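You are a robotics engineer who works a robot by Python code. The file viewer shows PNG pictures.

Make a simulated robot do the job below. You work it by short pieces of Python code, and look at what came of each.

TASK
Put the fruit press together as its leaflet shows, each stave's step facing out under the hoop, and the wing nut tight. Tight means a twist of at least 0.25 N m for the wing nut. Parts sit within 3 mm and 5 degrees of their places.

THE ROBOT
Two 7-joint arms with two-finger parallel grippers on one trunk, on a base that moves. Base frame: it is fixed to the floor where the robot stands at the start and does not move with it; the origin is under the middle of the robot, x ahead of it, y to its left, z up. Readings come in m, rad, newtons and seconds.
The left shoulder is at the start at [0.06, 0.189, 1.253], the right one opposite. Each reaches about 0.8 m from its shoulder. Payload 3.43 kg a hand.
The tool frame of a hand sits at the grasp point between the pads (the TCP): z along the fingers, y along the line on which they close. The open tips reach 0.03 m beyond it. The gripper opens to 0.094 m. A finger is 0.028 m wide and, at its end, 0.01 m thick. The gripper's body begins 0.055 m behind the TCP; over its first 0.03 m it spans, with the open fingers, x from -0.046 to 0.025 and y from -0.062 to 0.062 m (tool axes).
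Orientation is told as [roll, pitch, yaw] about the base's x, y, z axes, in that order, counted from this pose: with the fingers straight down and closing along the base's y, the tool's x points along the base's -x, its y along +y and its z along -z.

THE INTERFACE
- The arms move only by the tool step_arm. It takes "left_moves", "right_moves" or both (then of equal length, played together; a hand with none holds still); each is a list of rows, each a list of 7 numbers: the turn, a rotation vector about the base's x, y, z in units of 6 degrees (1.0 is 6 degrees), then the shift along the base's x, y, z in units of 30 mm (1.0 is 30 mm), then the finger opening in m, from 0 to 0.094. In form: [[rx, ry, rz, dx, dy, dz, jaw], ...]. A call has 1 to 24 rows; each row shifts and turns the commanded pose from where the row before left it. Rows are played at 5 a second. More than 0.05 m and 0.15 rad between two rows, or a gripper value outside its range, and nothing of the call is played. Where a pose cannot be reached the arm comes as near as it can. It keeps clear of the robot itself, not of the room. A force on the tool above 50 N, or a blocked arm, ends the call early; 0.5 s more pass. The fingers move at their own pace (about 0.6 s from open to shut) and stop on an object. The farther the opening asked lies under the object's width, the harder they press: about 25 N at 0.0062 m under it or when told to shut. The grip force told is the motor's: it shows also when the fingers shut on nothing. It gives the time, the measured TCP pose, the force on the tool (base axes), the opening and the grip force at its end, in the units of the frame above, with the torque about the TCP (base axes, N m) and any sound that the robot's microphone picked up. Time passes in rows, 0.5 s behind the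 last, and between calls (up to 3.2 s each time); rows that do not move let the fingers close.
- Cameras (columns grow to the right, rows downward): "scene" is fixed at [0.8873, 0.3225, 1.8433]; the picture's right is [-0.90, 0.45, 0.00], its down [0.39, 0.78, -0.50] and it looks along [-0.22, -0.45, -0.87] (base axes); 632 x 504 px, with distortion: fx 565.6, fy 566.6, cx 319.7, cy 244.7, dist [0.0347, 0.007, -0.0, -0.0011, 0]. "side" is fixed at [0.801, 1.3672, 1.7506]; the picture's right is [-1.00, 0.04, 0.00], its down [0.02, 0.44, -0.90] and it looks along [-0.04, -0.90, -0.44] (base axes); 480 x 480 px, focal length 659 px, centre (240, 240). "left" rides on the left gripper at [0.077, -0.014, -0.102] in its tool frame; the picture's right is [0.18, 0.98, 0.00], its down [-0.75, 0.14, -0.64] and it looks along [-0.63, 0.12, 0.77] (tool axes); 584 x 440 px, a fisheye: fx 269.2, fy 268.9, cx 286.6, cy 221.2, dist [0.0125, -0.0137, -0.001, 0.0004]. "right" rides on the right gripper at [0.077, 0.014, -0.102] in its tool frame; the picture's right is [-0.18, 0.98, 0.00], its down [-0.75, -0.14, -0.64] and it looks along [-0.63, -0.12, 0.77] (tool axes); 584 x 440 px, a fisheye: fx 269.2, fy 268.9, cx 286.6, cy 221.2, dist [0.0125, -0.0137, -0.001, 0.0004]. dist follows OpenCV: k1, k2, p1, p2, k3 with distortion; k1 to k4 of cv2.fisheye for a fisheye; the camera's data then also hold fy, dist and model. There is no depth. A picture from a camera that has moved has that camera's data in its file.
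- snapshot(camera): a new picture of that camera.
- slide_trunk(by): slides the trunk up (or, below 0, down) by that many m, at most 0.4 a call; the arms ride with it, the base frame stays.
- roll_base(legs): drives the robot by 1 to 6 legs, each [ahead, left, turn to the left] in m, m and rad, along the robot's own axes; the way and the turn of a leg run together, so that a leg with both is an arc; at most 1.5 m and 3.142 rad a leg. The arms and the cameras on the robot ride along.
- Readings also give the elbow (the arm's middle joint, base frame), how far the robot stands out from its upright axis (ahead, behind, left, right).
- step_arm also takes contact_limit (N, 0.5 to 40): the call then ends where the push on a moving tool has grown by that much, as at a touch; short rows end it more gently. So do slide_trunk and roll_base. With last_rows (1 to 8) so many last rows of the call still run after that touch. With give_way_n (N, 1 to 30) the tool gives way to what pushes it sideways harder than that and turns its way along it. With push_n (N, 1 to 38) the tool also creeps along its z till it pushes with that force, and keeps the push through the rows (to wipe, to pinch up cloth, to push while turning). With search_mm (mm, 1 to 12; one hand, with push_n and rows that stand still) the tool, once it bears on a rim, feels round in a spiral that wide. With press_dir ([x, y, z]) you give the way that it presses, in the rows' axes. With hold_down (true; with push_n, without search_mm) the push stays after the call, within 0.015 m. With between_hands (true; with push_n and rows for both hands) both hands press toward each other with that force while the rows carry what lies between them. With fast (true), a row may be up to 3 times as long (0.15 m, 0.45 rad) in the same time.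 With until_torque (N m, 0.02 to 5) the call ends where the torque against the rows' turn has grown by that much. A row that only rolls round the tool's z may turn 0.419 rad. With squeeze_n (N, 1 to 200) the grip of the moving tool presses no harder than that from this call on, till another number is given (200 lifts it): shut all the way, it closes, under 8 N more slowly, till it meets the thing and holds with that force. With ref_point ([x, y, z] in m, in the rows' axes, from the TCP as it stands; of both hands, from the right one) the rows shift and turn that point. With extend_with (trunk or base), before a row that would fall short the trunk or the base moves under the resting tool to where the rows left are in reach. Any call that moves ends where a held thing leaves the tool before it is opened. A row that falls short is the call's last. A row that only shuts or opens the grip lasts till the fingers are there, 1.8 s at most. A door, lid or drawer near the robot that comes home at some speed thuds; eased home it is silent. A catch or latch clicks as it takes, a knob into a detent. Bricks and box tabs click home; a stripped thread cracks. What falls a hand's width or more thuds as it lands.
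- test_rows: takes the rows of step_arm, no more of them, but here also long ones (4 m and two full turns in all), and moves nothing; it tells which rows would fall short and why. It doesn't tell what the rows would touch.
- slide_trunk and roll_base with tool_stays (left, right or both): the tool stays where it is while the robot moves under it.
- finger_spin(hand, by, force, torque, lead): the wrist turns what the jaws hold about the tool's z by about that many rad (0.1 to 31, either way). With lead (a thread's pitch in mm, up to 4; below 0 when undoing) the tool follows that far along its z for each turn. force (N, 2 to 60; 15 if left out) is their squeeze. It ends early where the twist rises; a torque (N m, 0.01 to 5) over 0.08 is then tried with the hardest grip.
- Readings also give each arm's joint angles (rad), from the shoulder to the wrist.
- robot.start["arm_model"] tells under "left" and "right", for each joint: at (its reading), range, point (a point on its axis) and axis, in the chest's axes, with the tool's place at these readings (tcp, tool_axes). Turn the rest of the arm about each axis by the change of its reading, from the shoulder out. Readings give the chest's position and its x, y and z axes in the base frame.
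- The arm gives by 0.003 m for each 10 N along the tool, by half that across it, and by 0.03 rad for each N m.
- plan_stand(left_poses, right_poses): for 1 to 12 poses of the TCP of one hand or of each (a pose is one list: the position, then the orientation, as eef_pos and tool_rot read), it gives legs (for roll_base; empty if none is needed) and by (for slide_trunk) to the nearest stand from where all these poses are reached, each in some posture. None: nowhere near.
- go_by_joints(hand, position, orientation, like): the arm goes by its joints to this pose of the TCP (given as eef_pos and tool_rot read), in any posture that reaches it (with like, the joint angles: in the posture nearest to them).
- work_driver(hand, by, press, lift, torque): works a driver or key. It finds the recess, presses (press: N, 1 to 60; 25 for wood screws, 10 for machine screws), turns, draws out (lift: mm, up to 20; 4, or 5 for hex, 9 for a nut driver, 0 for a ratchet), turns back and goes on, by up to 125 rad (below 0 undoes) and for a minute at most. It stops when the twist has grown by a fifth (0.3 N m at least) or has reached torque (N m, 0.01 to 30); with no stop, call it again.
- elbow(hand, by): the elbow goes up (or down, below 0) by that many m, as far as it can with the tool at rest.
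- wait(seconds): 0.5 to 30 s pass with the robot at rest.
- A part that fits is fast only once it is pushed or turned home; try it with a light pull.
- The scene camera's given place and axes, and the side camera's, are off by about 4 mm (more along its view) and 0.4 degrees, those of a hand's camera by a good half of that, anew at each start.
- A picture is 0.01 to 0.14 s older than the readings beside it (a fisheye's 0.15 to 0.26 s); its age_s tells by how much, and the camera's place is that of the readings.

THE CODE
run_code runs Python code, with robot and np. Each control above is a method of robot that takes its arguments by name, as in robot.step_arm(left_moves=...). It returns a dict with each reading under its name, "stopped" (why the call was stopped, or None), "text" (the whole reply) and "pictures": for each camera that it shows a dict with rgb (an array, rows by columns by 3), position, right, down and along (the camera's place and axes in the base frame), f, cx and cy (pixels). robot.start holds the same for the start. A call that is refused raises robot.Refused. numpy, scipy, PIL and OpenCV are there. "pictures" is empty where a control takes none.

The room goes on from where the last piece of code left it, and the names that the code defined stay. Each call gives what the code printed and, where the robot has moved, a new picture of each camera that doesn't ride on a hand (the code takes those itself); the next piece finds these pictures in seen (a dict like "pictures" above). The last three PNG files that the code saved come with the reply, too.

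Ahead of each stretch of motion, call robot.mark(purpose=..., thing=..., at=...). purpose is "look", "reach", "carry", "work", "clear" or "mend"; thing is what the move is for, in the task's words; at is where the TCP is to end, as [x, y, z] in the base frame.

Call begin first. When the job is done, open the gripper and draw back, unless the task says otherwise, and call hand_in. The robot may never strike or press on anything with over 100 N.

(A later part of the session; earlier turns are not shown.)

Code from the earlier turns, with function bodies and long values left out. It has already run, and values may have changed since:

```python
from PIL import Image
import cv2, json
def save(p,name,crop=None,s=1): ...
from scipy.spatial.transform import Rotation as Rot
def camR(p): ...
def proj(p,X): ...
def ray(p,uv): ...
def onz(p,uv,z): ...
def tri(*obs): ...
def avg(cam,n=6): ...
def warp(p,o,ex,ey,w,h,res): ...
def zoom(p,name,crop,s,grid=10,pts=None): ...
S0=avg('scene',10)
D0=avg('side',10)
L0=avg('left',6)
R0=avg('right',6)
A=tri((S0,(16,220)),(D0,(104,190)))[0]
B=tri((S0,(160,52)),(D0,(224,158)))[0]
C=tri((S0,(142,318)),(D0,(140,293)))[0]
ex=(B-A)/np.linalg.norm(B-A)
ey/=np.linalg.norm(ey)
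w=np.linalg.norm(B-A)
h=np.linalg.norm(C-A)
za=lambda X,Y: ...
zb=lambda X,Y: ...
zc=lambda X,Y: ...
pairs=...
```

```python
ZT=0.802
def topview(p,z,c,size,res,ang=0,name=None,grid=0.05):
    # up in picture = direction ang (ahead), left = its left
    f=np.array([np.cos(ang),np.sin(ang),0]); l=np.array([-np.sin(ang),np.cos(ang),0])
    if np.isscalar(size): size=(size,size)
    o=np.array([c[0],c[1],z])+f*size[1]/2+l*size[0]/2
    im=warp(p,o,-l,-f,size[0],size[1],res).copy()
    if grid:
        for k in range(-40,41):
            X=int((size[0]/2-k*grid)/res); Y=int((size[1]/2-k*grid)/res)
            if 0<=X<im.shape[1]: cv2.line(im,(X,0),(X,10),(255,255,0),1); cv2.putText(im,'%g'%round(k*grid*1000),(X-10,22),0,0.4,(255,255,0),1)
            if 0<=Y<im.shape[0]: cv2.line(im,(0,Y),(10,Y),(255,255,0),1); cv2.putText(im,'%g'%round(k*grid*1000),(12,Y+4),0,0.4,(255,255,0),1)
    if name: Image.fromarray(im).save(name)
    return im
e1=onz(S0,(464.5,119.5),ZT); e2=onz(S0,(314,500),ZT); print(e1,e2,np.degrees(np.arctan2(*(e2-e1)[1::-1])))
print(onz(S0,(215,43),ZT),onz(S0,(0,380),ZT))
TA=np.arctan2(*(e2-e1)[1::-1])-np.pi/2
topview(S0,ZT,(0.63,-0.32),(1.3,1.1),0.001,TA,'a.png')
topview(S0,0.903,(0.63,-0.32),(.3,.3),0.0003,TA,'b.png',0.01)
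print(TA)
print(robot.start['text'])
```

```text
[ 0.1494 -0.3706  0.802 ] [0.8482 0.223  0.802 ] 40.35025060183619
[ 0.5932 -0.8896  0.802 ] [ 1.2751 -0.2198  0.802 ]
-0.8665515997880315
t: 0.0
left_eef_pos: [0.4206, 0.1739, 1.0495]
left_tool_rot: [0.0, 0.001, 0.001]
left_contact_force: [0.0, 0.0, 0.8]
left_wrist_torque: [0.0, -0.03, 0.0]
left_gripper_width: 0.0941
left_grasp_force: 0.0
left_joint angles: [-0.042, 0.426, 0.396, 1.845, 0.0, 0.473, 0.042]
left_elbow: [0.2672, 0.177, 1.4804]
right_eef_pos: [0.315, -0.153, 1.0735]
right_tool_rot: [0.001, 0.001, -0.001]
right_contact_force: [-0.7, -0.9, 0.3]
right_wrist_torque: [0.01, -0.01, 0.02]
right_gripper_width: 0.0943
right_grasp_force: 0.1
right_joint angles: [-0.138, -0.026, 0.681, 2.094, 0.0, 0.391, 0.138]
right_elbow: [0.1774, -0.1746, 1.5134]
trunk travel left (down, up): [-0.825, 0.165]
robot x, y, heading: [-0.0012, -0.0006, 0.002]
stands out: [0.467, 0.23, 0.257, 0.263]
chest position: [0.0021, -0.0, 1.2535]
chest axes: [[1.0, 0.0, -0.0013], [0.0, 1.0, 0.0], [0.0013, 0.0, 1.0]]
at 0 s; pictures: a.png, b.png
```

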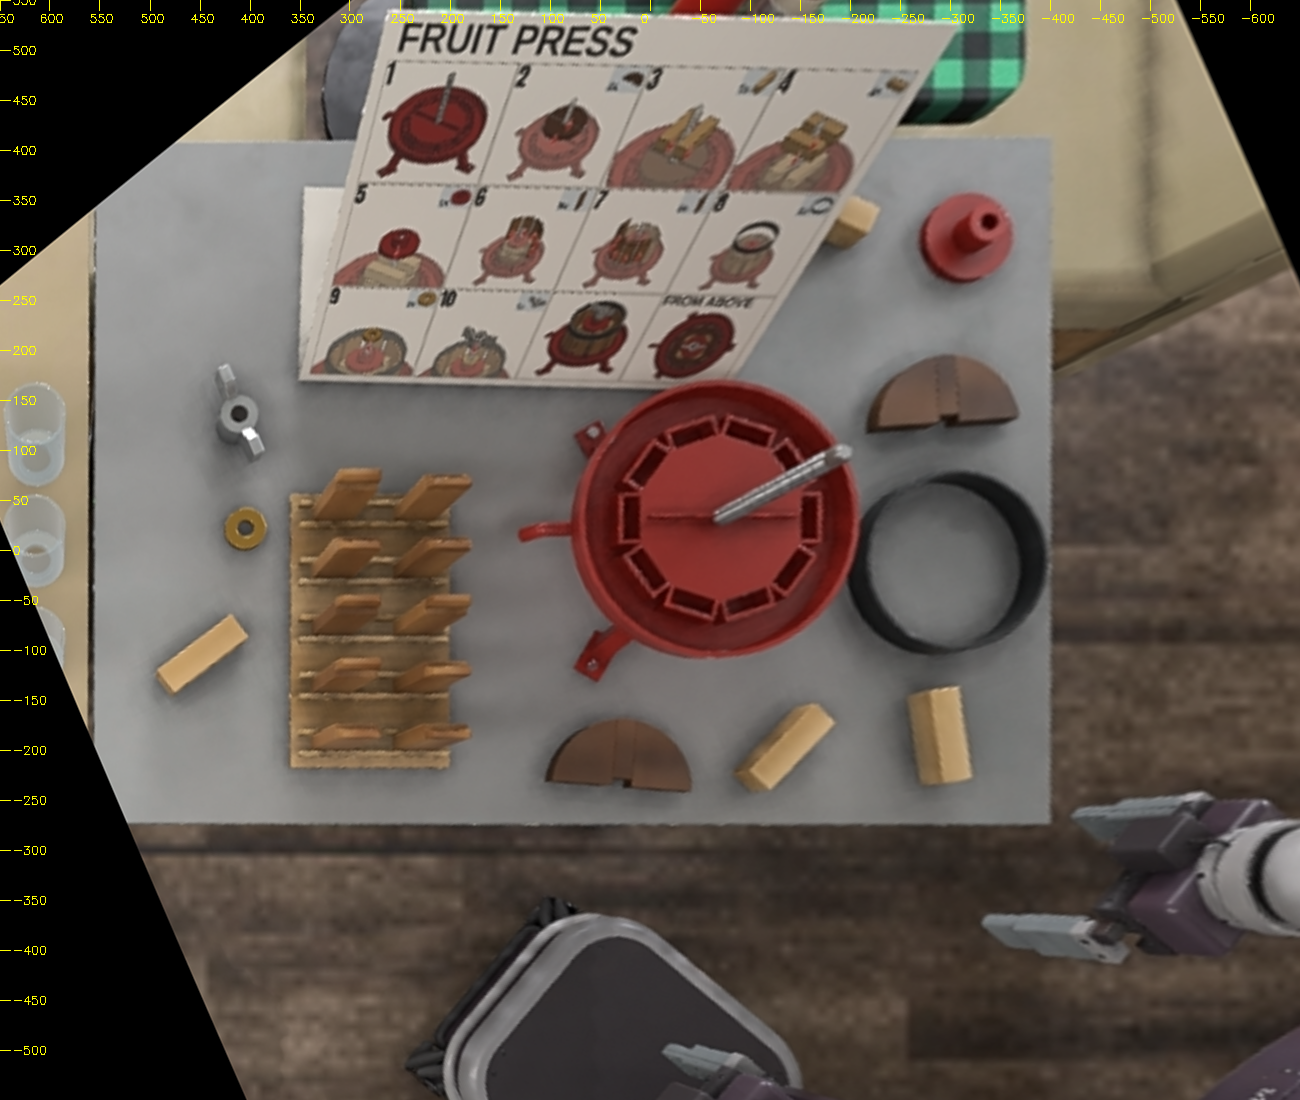

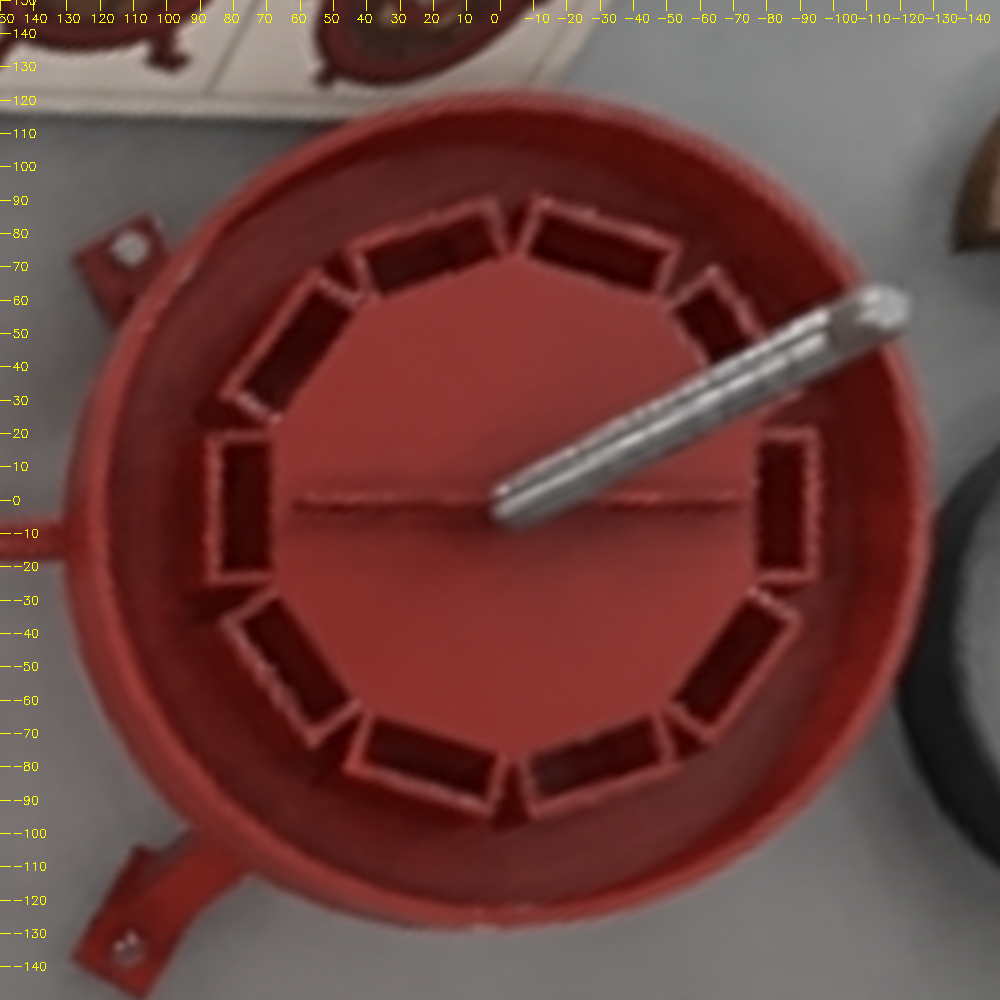

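```python
def Rtool(rpy): return Rot.from_euler('xyz',rpy).as_matrix()@np.diag([-1.,1,-1])
st=robot.start
def boxpts(pos,R,x,y,z):
    return np.array([pos+R@np.array([a,b,c]) for a in x for b in y for c in z])
pts=[]
for h in ['left','right']:
    P=np.array(st[h+'_eef_pos']);R=Rtool(st[h+'_tool_rot'])
    pts+=list(boxpts(P,R,[-.014,.014],[-.057,-.047,.047,.057],[0.03]))+list(boxpts(P,R,[-.046,.025],[-.062,.062],[-0.055,-.085]))+[P]
pts=np.array(pts)
zoom(S0,'a.png',(440,0,632,190),6,pts=proj(S0,pts))
zoom(S0,'b.png',(440,180,632,410),5,pts=proj(S0,pts))
zoom(D0,'c.png',(350,130,480,330),6,pts=proj(D0,pts))
```

```text
at 0 s; pictures: a.png, b.png, c.png
```

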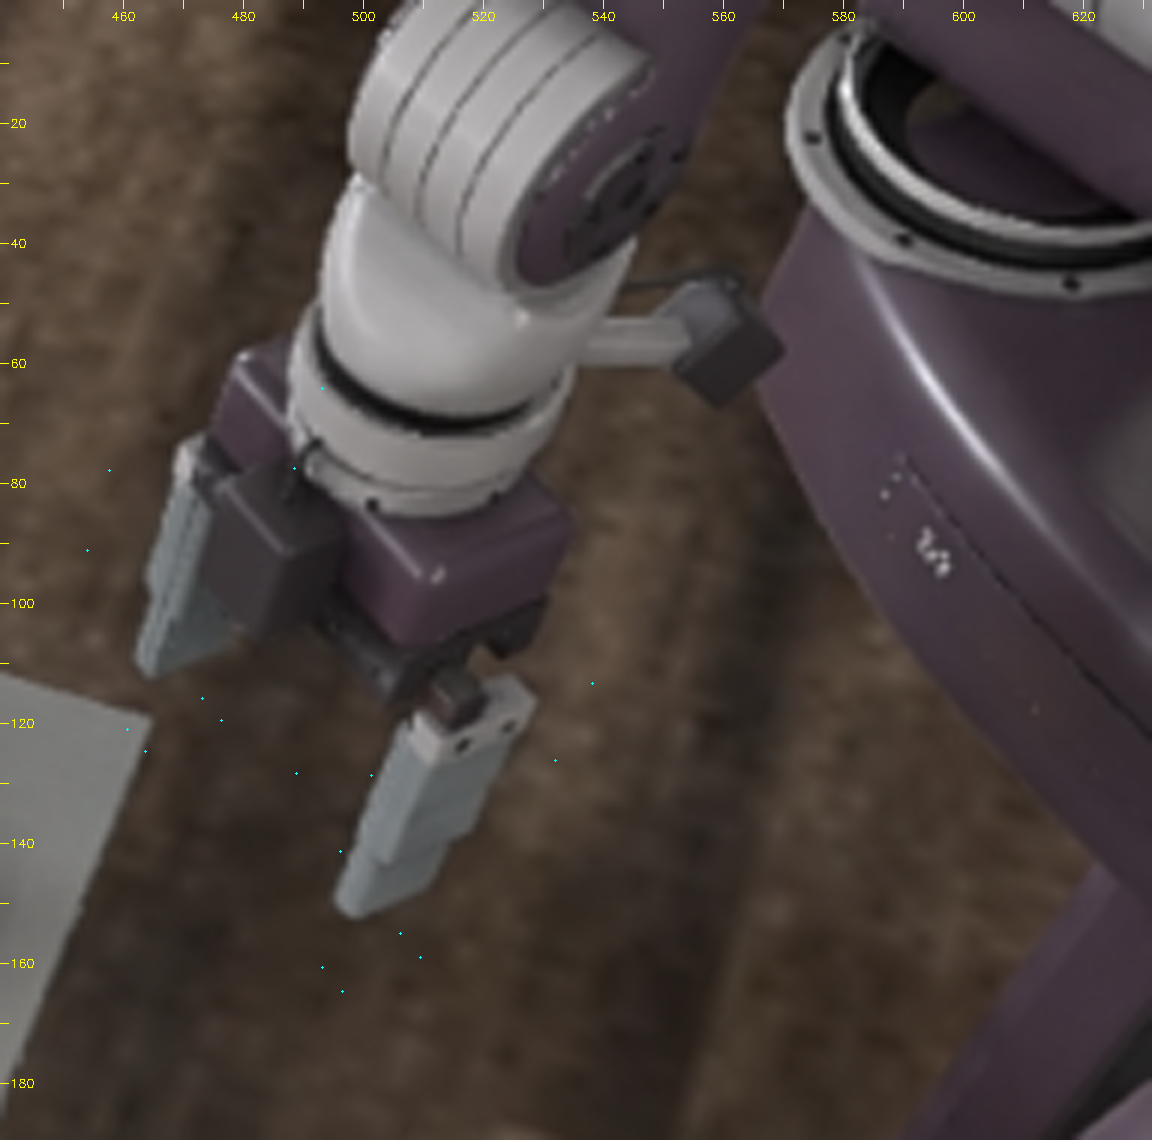

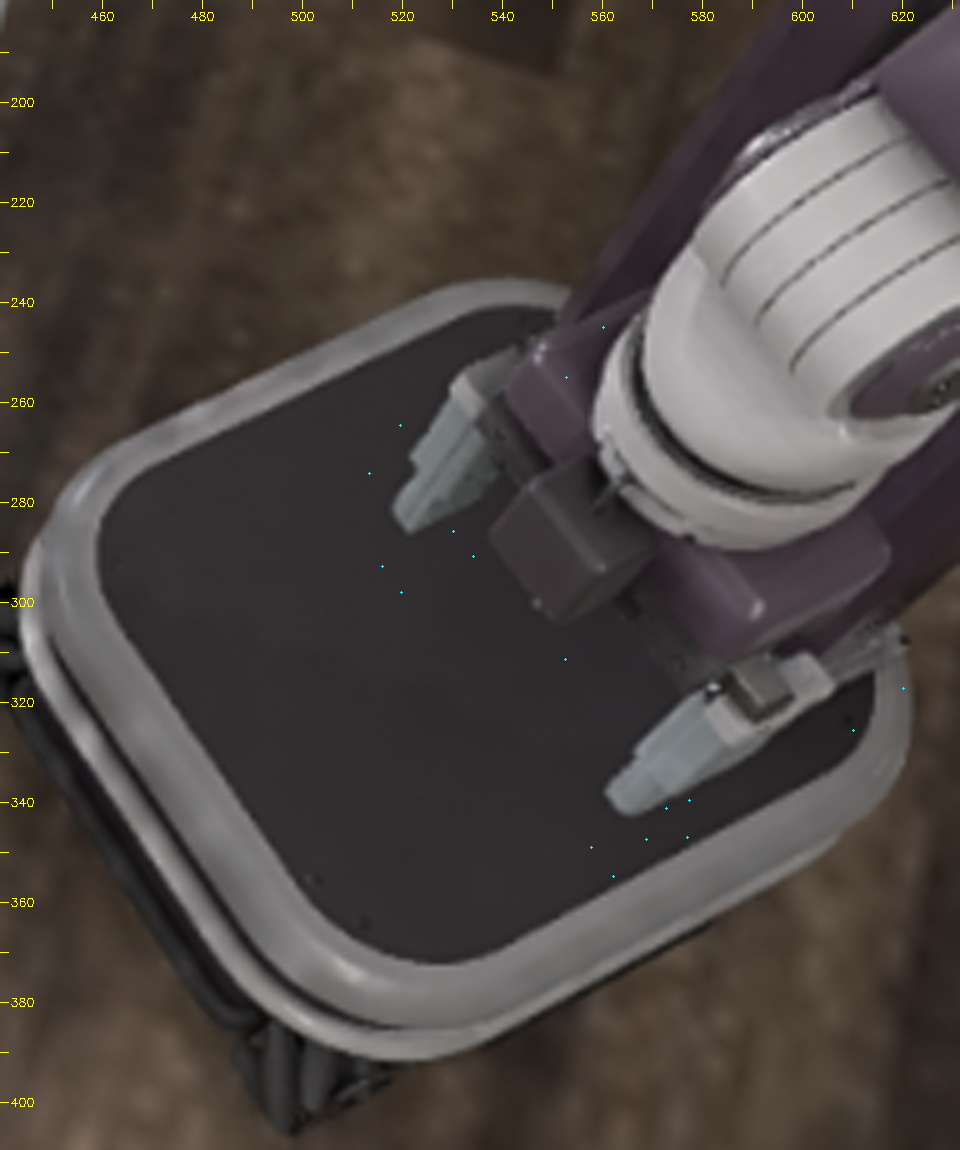

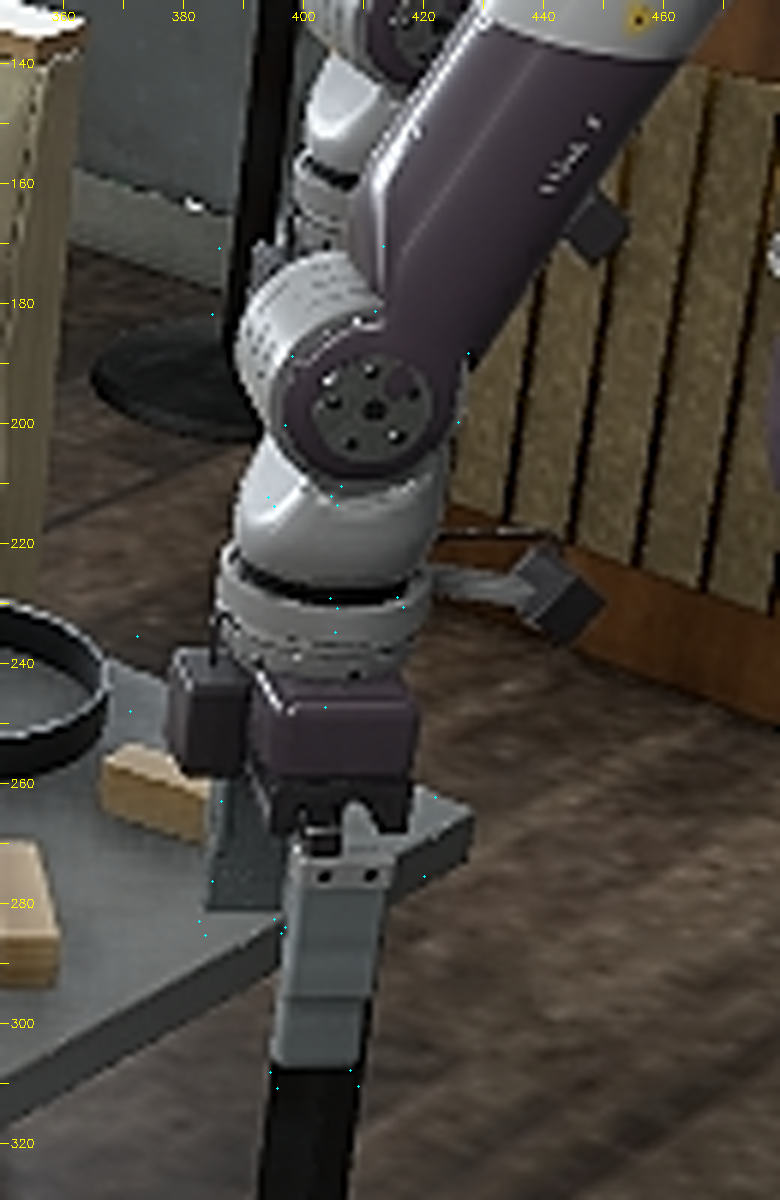

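```python
for h,p,nm in [('left',L0,'a.png'),('right',R0,'b.png')]:
    P=np.array(st[h+'_eef_pos']);R=Rtool(st[h+'_tool_rot'])
    pts=list(boxpts(P,R,[-.014,.014],[-.057,-.047,.047,.057],[0.03]))+list(boxpts(P,R,[-.014,.014],[-.047,.047],[0.02,0.01,0.0]))
    zoom(p,nm,(130,110,450,310),5,pts=proj(p,pts))
    print(h,R.T@(p['position']-P),camR(p)@R)
print(tri((S0,(440+632/5-.5,180+815/5-.5)),(D0,(350+272/6-.5,130+1066/6-.5))))
```

```text
left [ 0.0771 -0.0154 -0.1023] [[ 0.1819  0.9833 -0.0009]
 [-0.7545  0.139  -0.6414]
 [-0.6306  0.1174  0.7672]]
right [ 0.0774  0.0153 -0.1023] [[-0.1824  0.9832  0.0013]
 [-0.7544 -0.1391 -0.6416]
 [-0.6306 -0.118   0.7671]]
(array([0.4279, 0.2193, 1.0248]), [array([-3.9,  2.6]), array([ 3. , -1.5])])
at 0 s; pictures: a.png, b.png
```

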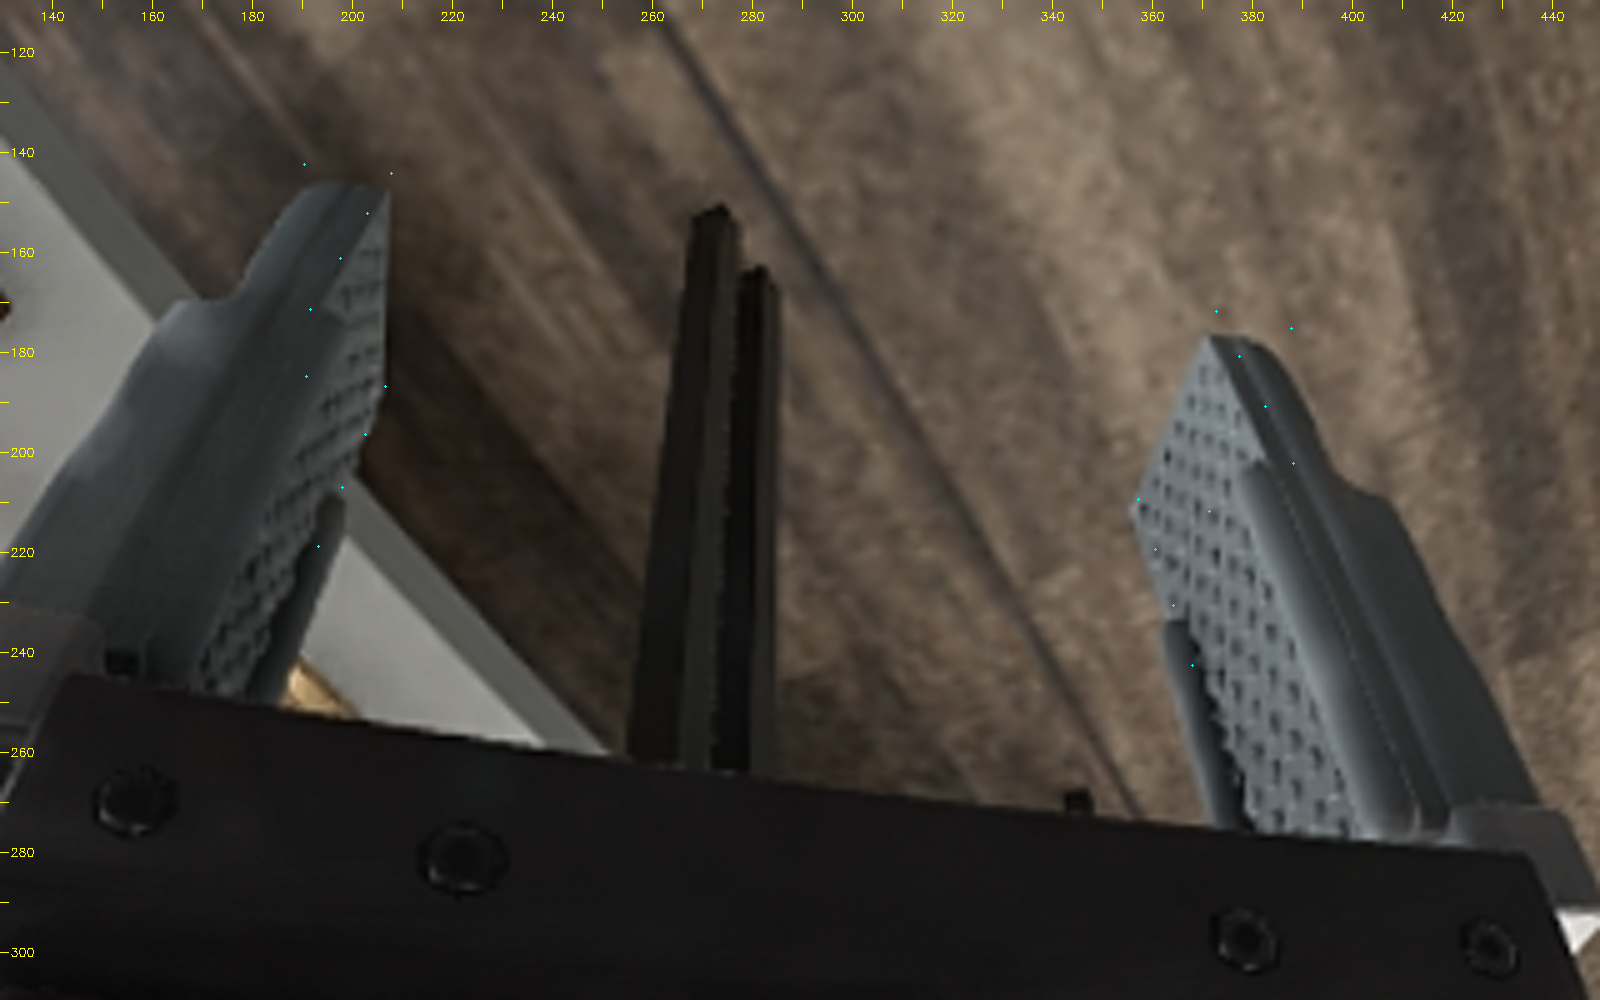

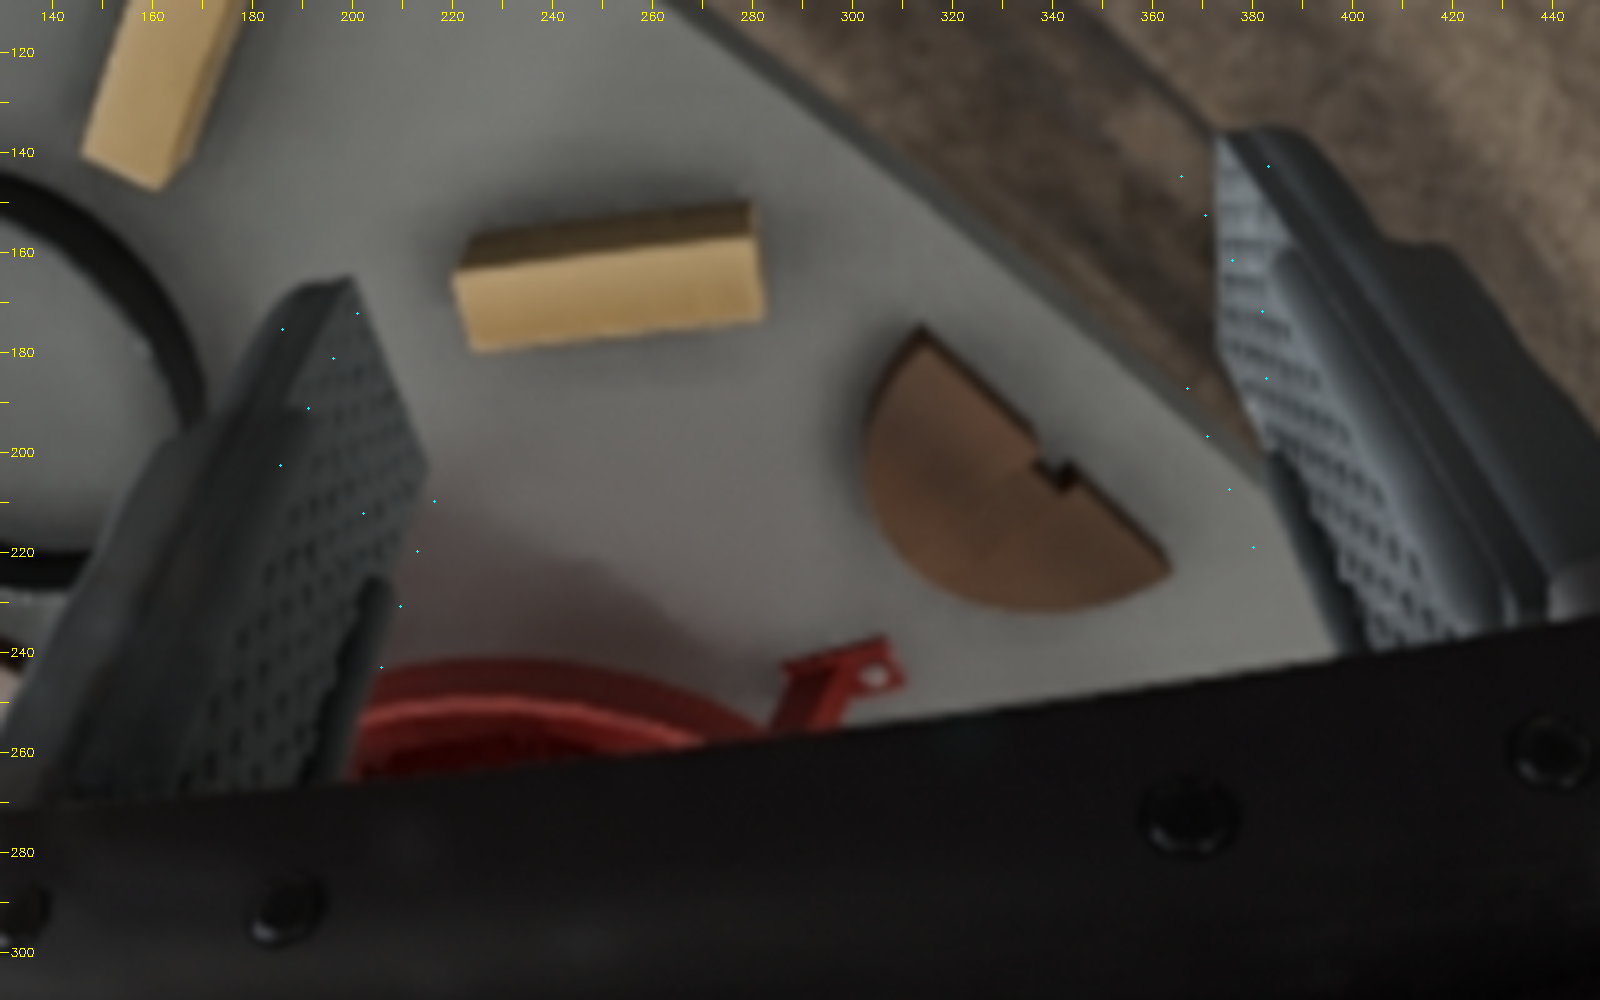

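```python
from scipy.optimize import least_squares
AM=robot.start['arm_model']
def fk(h,q,all=False):
    m=AM[h]; R=np.eye(3); t=np.zeros(3); P=[]
    for i in range(7):
        ax=np.array(m['axis'][i]); ax=ax/np.linalg.norm(ax); p=np.array(m['point'][i]); P.append(R@p+t)
        Ri=Rot.from_rotvec(ax*(q[i]-m['at'][i])).as_matrix()
        t=t+R@(p-Ri@p); R=R@Ri
    pos=R@np.array(m['tcp'])+t; Rt=R@np.array(m['tool_axes']).T
    return (pos,Rt,np.array(P)) if all else (pos,Rt)
def ik(h,pos,R,q0=None):
    m=AM[h]; rg=np.array(m['range']); q0=np.array(m['at'] if q0 is None else q0)
    def f(q):
        p,Rt=fk(h,q); return np.r_[p-pos,0.2*Rot.from_matrix(Rt@R.T).as_rotvec(),1e-4*(q-q0)]
    r=least_squares(f,np.clip(q0,rg[:,0]+.04,rg[:,1]-.04),bounds=(rg[:,0]+.03,rg[:,1]-.03))
    return r.x,np.linalg.norm(r.fun[:6])
Rz=lambda a:Rot.from_euler('z',a).as_matrix()
O=np.array([0.63,-0.32,0]); RT=Rz(TA)
W=lambda a,b,z:O+RT@np.array([a,b,z])
T=lambda X:(np.asarray(X)-O)@RT
def ori(psi,tilt=0,roll=0):
    # table-frame tool rotation; tilt>0: body leans to tool -x (away from camera side)
    return Rz(np.radians(psi))@np.diag([-1.,1,-1])@Rot.from_euler('y',np.radians(tilt)).as_matrix()@Rot.from_euler('x',np.radians(roll)).as_matrix()
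print(ori(0,15))
def chk(h,stand,p,psi,tilt=0,roll=0,zc=1.2535):
    Rs=Rz(np.radians(stand[2])); pos=Rs.T@(np.array(p)-np.array([stand[0],stand[1],zc])); R=Rs.T@ori(psi,tilt,roll)
    q0=np.array(AM[h]['at']); sh=np.array(AM[h]['point'][0]); az=np.arctan2(pos[1]-sh[1],pos[0]-sh[0])
    sg=1 if h=='left' else -1
    q0[0]=sg*az; rel=(np.radians(psi-stand[2])-az+np.pi)%(2*np.pi)-np.pi; q0[6]=sg*rel
    q,e=ik(h,pos,R,q0); return np.round(q,2),round(e*1000,1)
for nm,q in [('c1',za(90,245)),('c2',za(125,275)),('c3',za(43,272)),('c4',za(75,300))]: print(nm,T(onz(S0,q,0.83)))
for nm,q in [('s1',zc(720,147)),('s2',zc(748,146)),('s3',zc(760,163)),('s4',zc(722,167))]: print(nm,T(onz(D0,q,0.83)))
poses={'F':('right',(0.155,-0.32,0.835),-90,13),'Fp':('right',(0.035,-0.03,0.94),-90,13),'N':('left',(-0.2,0.01,0.835),-90,13),'Np':('left',(-0.05,0.03,0.94),90,13),
'B1':('right',(-0.21,-0.11,0.84),-45,-22),'B2':('right',(-0.21,-0.283,0.84),0,-22),'B3':('left',(-0.095,0.43,0.84),125,15),'B4':('right',(0.30,-0.18,0.84),-60,15),'red':('right',(0.31,-0.312,0.845),0,0),'red20':('right',(0.31,-0.312,0.845),0,-20),
'st1':('left',(-0.19,0.31,0.93),90,0),'st2':('left',(0.04,0.31,0.93),90,0),'stfar':('left',(0.077,-0.025,1.06),-110,0),'nut':('left',(0.13,0.413,0.84),0,0)}
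for stand in [(-0.47,0,0),(-0.44,0,0),(-0.34,-0.05,0),(-0.44,0.12,0)]:
    print(stand)
    for k,(h,p,psi,tl) in poses.items(): print('  ',k,*chk(h,stand,p,psi,tl))
```

```text
[[-0.9659  0.     -0.2588]
 [ 0.      1.      0.    ]
 [ 0.2588  0.     -0.9659]]
c1 [ 0.3236 -0.2065  0.83  ]
c2 [ 0.2987 -0.196   0.83  ]
c3 [ 0.3358 -0.182   0.83  ]
c4 [ 0.313  -0.1722  0.83  ]
s1 [ 0.3344 -0.1851  0.83  ]
s2 [ 0.3226 -0.2004  0.83  ]
s3 [ 0.2966 -0.1869  0.83  ]
s4 [ 0.3092 -0.1635  0.83  ]
(-0.47, 0, 0)
   F [ 0.3   1.85 -0.22  0.54  0.26  0.93  1.13] 30.4
   Fp [-0.25  0.94  0.39  1.27  0.44  0.53  1.44] 0.0
   N [-0.82  0.76  1.01  1.31 -0.6   0.27 -0.16] 0.0
   Np [-0.3   0.59  0.79  1.4   0.66  0.36  1.26] 0.0
   B1 [-0.74  0.87  0.89  1.78  0.79 -0.56  0.81] 0.0
   B2 [ 0.65  0.85  1.01  1.81 -0.3  -0.86 -0.41] 0.0
   B3 [0.78 1.1  0.48 1.3  0.71 0.4  0.72] 0.0
   B4 [ 0.04  1.9  -0.22  0.34  0.25  0.86  0.91] 127.7
   red [ 0.17  1.89 -0.22  0.34 -0.    0.74 -0.17] 123.6
   red20 [ 0.18  1.93 -0.22  0.34  0.1   0.52 -0.25] 84.2
   st1 [ 0.5   0.55  0.69  2.    0.01 -0.1   1.06] 0.0
   st2 [ 0.26  1.03  0.25  1.32 -0.    0.54  1.31] 0.0
   stfar [-0.41  1.12 -0.21  1.29  0.    0.93 -1.51] 3.6
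   nut [ 0.39  1.86 -0.21  0.48 -0.    0.93 -0.39] 21.7
(-0.44, 0, 0)
   F [ 0.32  1.81 -0.22  0.65  0.26  0.93  1.1 ] 14.0
   Fp [-0.26  0.83  0.5   1.35  0.52  0.46  1.37] 0.0
   N [-0.89  0.68  1.14  1.28 -0.59  0.25 -0.09] 0.0
   Np [-0.33  0.46  0.97  1.4   0.73  0.33  1.2 ] 0.0
   B1 [-0.83  0.37  1.63  1.19 -1.35  0.37  2.97] 24.5
   B2 [ 0.78  0.83  1.09  1.81 -0.34 -0.89 -0.52] 0.0
   B3 [0.84 1.02 0.6  1.32 0.77 0.37 0.6 ] 0.0
   B4 [ 0.04  1.9  -0.22  0.34  0.24  0.91  0.91] 106.2
   red [ 0.18  1.9  -0.22  0.34 -0.    0.8  -0.18] 101.7
   red20 [ 0.19  1.94 -0.22  0.34  0.1   0.57 -0.26] 60.9
   st1 [ 0.56  0.53  0.73  2.07  0.   -0.18  1.  ] 0.0
   st2 [ 0.28  0.89  0.42  1.37 -0.    0.47  1.29] 0.0
   stfar [-0.44  0.86  0.17  1.22  0.    0.89 -1.48] 0.0
   nut [ 0.41  1.82 -0.21  0.59 -0.    0.93 -0.41] 5.0
(-0.34, -0.05, 0)
   F [0.28 1.21 0.44 1.03 0.42 0.56 0.92] 0.0
   Fp [-0.48  0.41  1.08  1.27  0.65  0.34  1.44] 0.0
   N [-1.14  0.36  1.63  1.26 -0.75  0.14  0.32] 0.0
   Np [-0.26 -0.16  1.63  1.41  0.84  0.3   1.02] 0.0
   B1 [-1.42  0.38  1.63  1.18 -0.77  0.36  2.97] 22.0
   B2 [ 1.69  0.63  1.61  1.62 -0.57 -0.76 -1.27] 0.0
   B3 [1.13 0.99 0.62 1.36 0.66 0.37 0.41] 0.0
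   B4 [-0.03  1.82 -0.22  0.59  0.27  0.93  0.93] 40.5
   red [ 0.12  1.86 -0.22  0.47 -0.    0.93 -0.12] 27.1
   red20 [ 0.14  1.53  0.19  0.65  0.11  0.44 -0.23] 0.0
   st1 [ 1.08  0.52  0.76  2.16  0.   -0.3   0.49] 0.0
   st2 [ 0.49  0.78  0.43  1.72 -0.    0.22  1.08] 0.0
   stfar [-0.43  0.5   0.35  1.72  0.    0.58 -1.49] 0.0
   nut [ 0.59  1.36  0.24  0.94 -0.    0.6  -0.59] 0.0
(-0.44, 0.12, 0)
   F [ 0.5   1.85 -0.22  0.53  0.23  0.93  0.95] 43.4
   Fp [0.02 0.76 0.59 1.36 0.5  0.49 1.11] 0.0
   N [-1.09  1.14  0.37  1.44 -0.27  0.4  -0.23] 0.0
   Np [-0.61  0.75  0.57  1.43  0.63  0.32  1.58] 0.0
   B1 [-0.11  0.83  1.13  1.81  0.38 -0.92  0.62] 0.0
   B2 [ 1.16  0.85  0.88  1.68 -0.72 -0.54 -0.48] 0.0
   B3 [0.57 0.53 1.47 0.92 0.9  0.34 0.74] 0.0
   B4 [ 0.21  1.9  -0.22  0.34  0.21  0.92  0.76] 117.1
   red [ 0.34  1.89 -0.22  0.34 -0.    0.74 -0.34] 124.4
   red20 [ 0.37  1.93 -0.22  0.34  0.19  0.53 -0.48] 87.0
   st1 [ 0.01  0.52  0.76  2.17  0.   -0.31  1.56] 0.0
   st2 [0.   0.85 0.45 1.43 0.   0.41 1.57] 0.0
   stfar [-0.63  1.18 -0.21  1.17  0.    0.93 -1.29] 17.3
   nut [ 0.2   1.51  0.1   0.8  -0.    0.73 -0.2 ] 0.0
at 0 s; pictures: none, as the robot has not moved
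```

```python
print('leg foot',T(onz(D0,(384,462),0)),T(onz(D0,(378,460),0)),T(onz(D0,(391,462),0)),'other',T(onz(D0,(184,470),0.3)))
print('leg tri',T(tri((D0,(384,462)),(R0,(474/2,80/2)))[0]))
zoom(D0,'a.png',(100,280,480,480),3)
for stand in [(-0.44,-0.03,8),(-0.45,-0.03,12)]:
    print(stand)
    poses={'F':('right',(0.155,-0.32,0.835),-90,12),'Fp':('right',(0.035,-0.03,0.94),-90,12),'Fp_hi':('right',(0.035,-0.06,1.0),-90,12),'N':('left',(-0.2,0.01,0.835),-90,12),'Np':('left',(-0.05,0.03,0.94),90,12),
    'B1':('left',(-0.22,-0.11,0.84),-43,-22),'B2':('right',(-0.16,-0.283,0.84),0,15),'B3':('left',(-0.125,0.47,0.84),-50,-22),'L1':('left',(-0.035,-0.03,0.95),0,-22),'L2':('right',(0.03,-0.03,0.98),-90,15),'look':('left',(0.2,0.02,1.1),0,-50)}
    for k,(h,p,psi,tl) in poses.items(): print('  ',k,*chk(h,stand,p,psi,tl))
```

```text
leg foot [-0.2318 -0.3448  0.    ] [-0.2114 -0.337   0.    ] [-0.2487 -0.3632  0.    ] other [-0.0177  0.3775  0.3   ]
leg tri [-0.2505 -0.3208  0.0286]
(-0.44, -0.03, 8)
   F [ 0.43  1.64 -0.01  0.71  0.26  0.88  1.1 ] 0.0
   Fp [-0.2   0.81  0.47  1.46  0.55  0.38  1.39] 0.0
   Fp_hi [-0.13  0.52  0.69  1.41  0.42  0.51  1.47] 0.0
   N [-0.9   0.63  1.23  1.21 -0.63  0.26 -0.19] 0.0
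   Np [-0.39  0.61  0.74  1.48  0.67  0.33  1.19] 0.0
   B1 [-1.18  1.    0.6   1.79  0.18 -0.62  0.12] 0.0
   B2 [ 0.43  0.65  1.16  1.4  -0.38  0.2   0.09] 0.0
   B3 [ 0.86  1.22  0.36  1.21  0.7   0.58 -2.51] 0.0
   L1 [-0.72  0.23  1.44  0.95 -0.83  0.28  1.36] 0.0
   L2 [-0.18  0.58  0.69  1.39  0.58  0.47  1.37] 0.0
   look [-0.45  0.86  0.13  1.44  1.04 -0.28 -0.82] 0.0
(-0.45, -0.03, 12)
   F [ 0.51  1.65 -0.03  0.72  0.26  0.88  1.09] 0.0
   Fp [-0.11  0.76  0.56  1.42  0.55  0.39  1.39] 0.0
   Fp_hi [-0.04  0.51  0.69  1.43  0.43  0.5   1.45] 0.0
   N [-0.92  0.71  1.11  1.24 -0.62  0.27 -0.25] 0.0
   Np [-0.45  0.71  0.6   1.47  0.6   0.37  1.25] 0.0
   B1 [-1.17  1.    0.58  1.75  0.14 -0.58  0.08] 0.0
   B2 [ 0.52  0.64  1.18  1.38 -0.4   0.21  0.09] 0.0
   B3 [ 0.74  1.26  0.32  1.17  0.69  0.61 -2.44] 0.0
   L1 [-0.76  0.35  1.29  0.97 -0.8   0.28  1.3 ] 0.0
   L2 [-0.09  0.59  0.66  1.43  0.59  0.46  1.34] 0.0
   look [-0.51  0.94  0.08  1.33  1.28 -0.24 -1.07] 0.0
at 0 s; pictures: a.png
```

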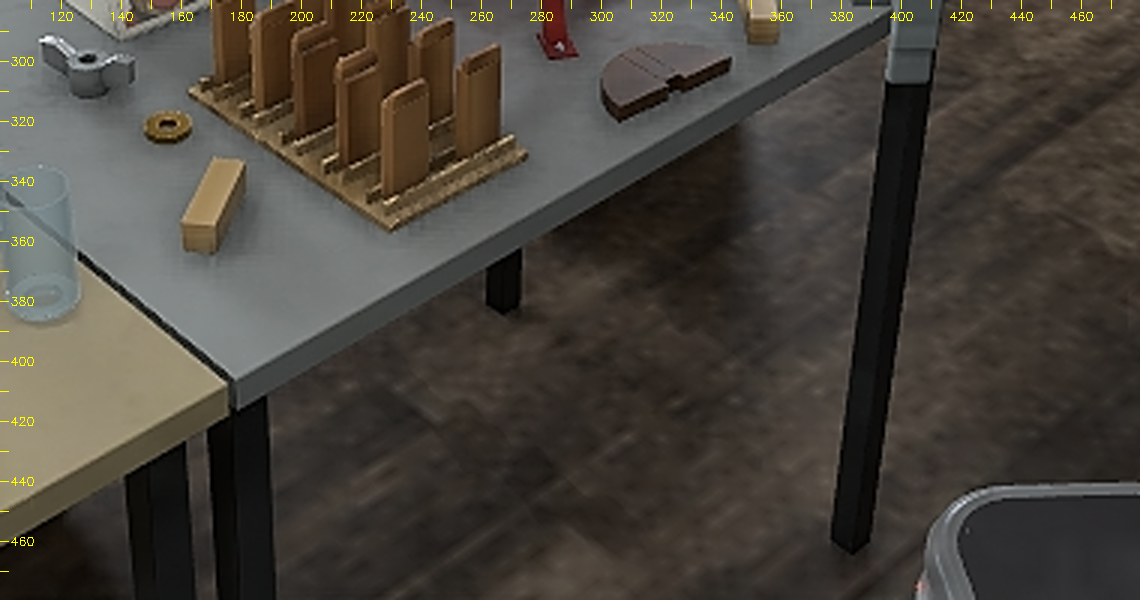

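```python
import pickle,time
last=robot.start
def leg_to(stand,cur=None):
    x,y,hd=last['robot x, y, heading'] if cur is None else cur
    g=W(stand[0],stand[1],0); th=TA+np.radians(stand[2])-hd
    d=(Rz(-hd)@(g-np.array([x,y,0])))[:2]
    V=np.eye(2) if abs(th)<1e-6 else np.array([[np.sin(th),-(1-np.cos(th))],[1-np.cos(th),np.sin(th)]])/th
    v=np.linalg.solve(V,d); return [float(v[0]),float(v[1]),float(th)]
lg=leg_to((-0.44,-0.02,10)); print(lg)
for s in np.linspace(.1,1,10):
    th=lg[2]*s; V=np.array([[np.sin(th),-(1-np.cos(th))],[1-np.cos(th),np.sin(th)]])/th; p=np.r_[V@np.array(lg[:2])*s,0]
    leg=Rz(-th)@(W(-0.235,-0.345,0)-p); dd=np.hypot(max(abs(leg[0])-.24,0),max(abs(leg[1])-.263,0))
    print(round(s,1),T(p)[:2],round(dd,3),T(p+Rz(th)@np.array(last['left_eef_pos']))[:2],T(p+Rz(th)@np.array(last['right_eef_pos']))[:2])
th=lg[2]; pe=W(-0.44,-0.02,0)+Rz(th)@np.array(last['right_eef_pos'])
robot.mark(purpose='reach',thing='half plate',at=pe.tolist())
last=robot.roll_base(legs=[lg]); print(last['text'])
print(T(np.r_[last['robot x, y, heading'][:2],0]),np.degrees(last['robot x, y, heading'][2]-TA))
```

```text
[0.3168818951822841, 0.11710781591158335, -0.6940186745885986]
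0.1 [-0.6391 -0.2416] 0.098 [-0.4696  0.1808] [-0.3095 -0.1232]
0.2 [-0.6243 -0.2113] 0.096 [-0.4259  0.1983] [-0.2873 -0.116 ]
0.3 [-0.6074 -0.182 ] 0.094 [-0.3811  0.2128] [-0.2646 -0.1103]
0.4 [-0.5885 -0.154 ] 0.092 [-0.3353  0.2242] [-0.2416 -0.1063]
0.5 [-0.5677 -0.1274] 0.091 [-0.289   0.2324] [-0.2183 -0.1038]
0.6 [-0.5451 -0.1023] 0.09 [-0.2421  0.2373] [-0.195 -0.103]
0.7 [-0.5209 -0.0788] 0.09 [-0.195  0.239] [-0.1716 -0.1038]
0.8 [-0.495 -0.057] 0.091 [-0.1479  0.2374] [-0.1483 -0.1062]
0.9 [-0.4678 -0.0371] 0.092 [-0.1011  0.2325] [-0.1253 -0.1102]
1.0 [-0.4392 -0.0191] 0.093 [-0.0547  0.2244] [-0.1026 -0.1158]
t: 2.8
left_eef_pos: [0.7632, -0.1561, 1.0494]
left_tool_rot: [0.0, 0.002, -0.726]
left_contact_force: [-0.4, 0.2, -0.4]
left_wrist_torque: [-0.01, 0.02, -0.01]
left_gripper_width: 0.0941
left_grasp_force: 0.0
left_joint angles: [-0.042, 0.428, 0.396, 1.843, 0.0, 0.476, 0.042]
left_elbow: [0.6534, -0.0479, 1.4793]
right_eef_pos: [0.4674, -0.3316, 1.0738]
right_tool_rot: [-0.001, 0.004, -0.727]
right_contact_force: [0.7, 0.5, -1.1]
right_wrist_torque: [0.0, 0.01, 0.0]
right_gripper_width: 0.0943
right_grasp_force: 0.2
right_joint angles: [-0.138, -0.024, 0.681, 2.093, 0.0, 0.394, 0.138]
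right_elbow: [0.3527, -0.2536, 1.5119]
trunk travel left (down, up): [-0.825, 0.165]
robot x, y, heading: [0.333, -0.0048, -0.725]
stands out: [0.469, 0.256, 0.265, 0.267]
chest position: [0.3346, -0.0074, 1.2533]
chest axes: [[0.7476, -0.6641, -0.0023], [0.6641, 0.7476, -0.0001], [0.0018, -0.0015, 1.0]]
[-0.4325 -0.0223  0.    ] 8.110309251179126
at 3 s; pictures: scene, side
```

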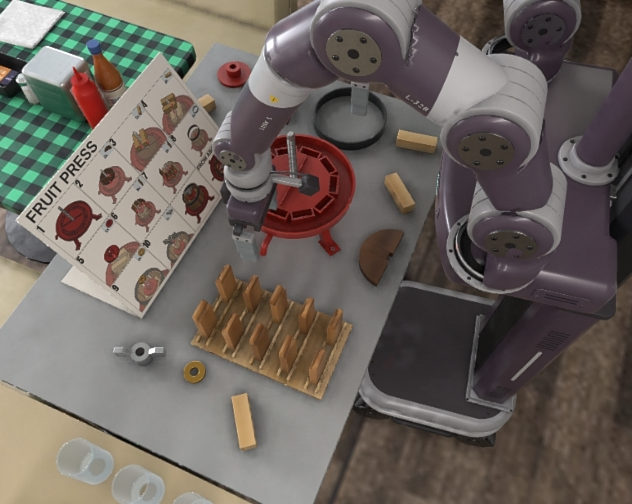

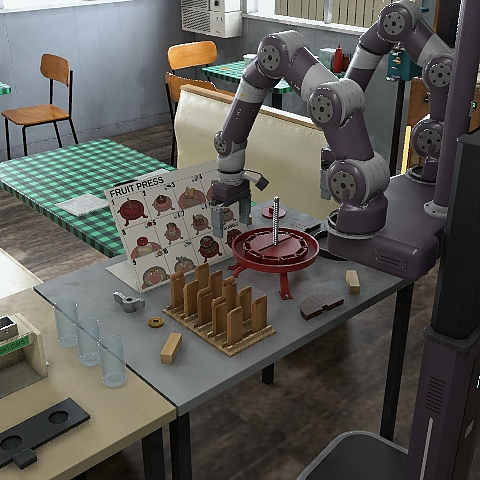

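```python
DB={}
def shot(cam,name,n=3):
    p=avg(cam,n); p['cam']=cam
    if cam in('left','right'):
        p['tcp']=np.array(last[cam+'_eef_pos']); p['Rt']=Rtool(last[cam+'_tool_rot']); p['w']=last[cam+'_gripper_width']
    p['state']={k:v for k,v in last.items() if k not in('pictures','text','arm_model')}
    DB[name]=p; return p
for nm,p,c in [('S0',S0,'scene'),('D0',D0,'side'),('L0',L0,'left'),('R0',R0,'right')]:
    p['cam']=c; p['state']={k:v for k,v in robot.start.items() if k not in('pictures','text','arm_model')}
    if c in('left','right'): p['tcp']=np.array(st[c+'_eef_pos']); p['Rt']=Rtool(st[c+'_tool_rot']); p['w']=st[c+'_gripper_width']
    DB[nm]=p
L1=shot('left','L1');R1=shot('right','R1');S1=shot('scene','S1');D1=shot('side','D1')
for p in (L1,R1): print(p['Rt'].T@(p['position']-p['tcp']),(camR(p)@p['Rt']).ravel())
zoom(L1,'a.png',(0,0,584,440),3,20); zoom(R1,'b.png',(0,0,584,440),3,20)
```

```text
[ 0.0771 -0.0153 -0.102 ] [ 0.1846  0.9828  0.0003 -0.7547  0.142  -0.6405 -0.6296  0.118   0.7679]
[ 0.0781  0.0153 -0.1018] [-0.1846  0.9828 -0.0018 -0.7536 -0.1427 -0.6417 -0.6309 -0.1171  0.767 ]
at 3 s; pictures: a.png, b.png
```

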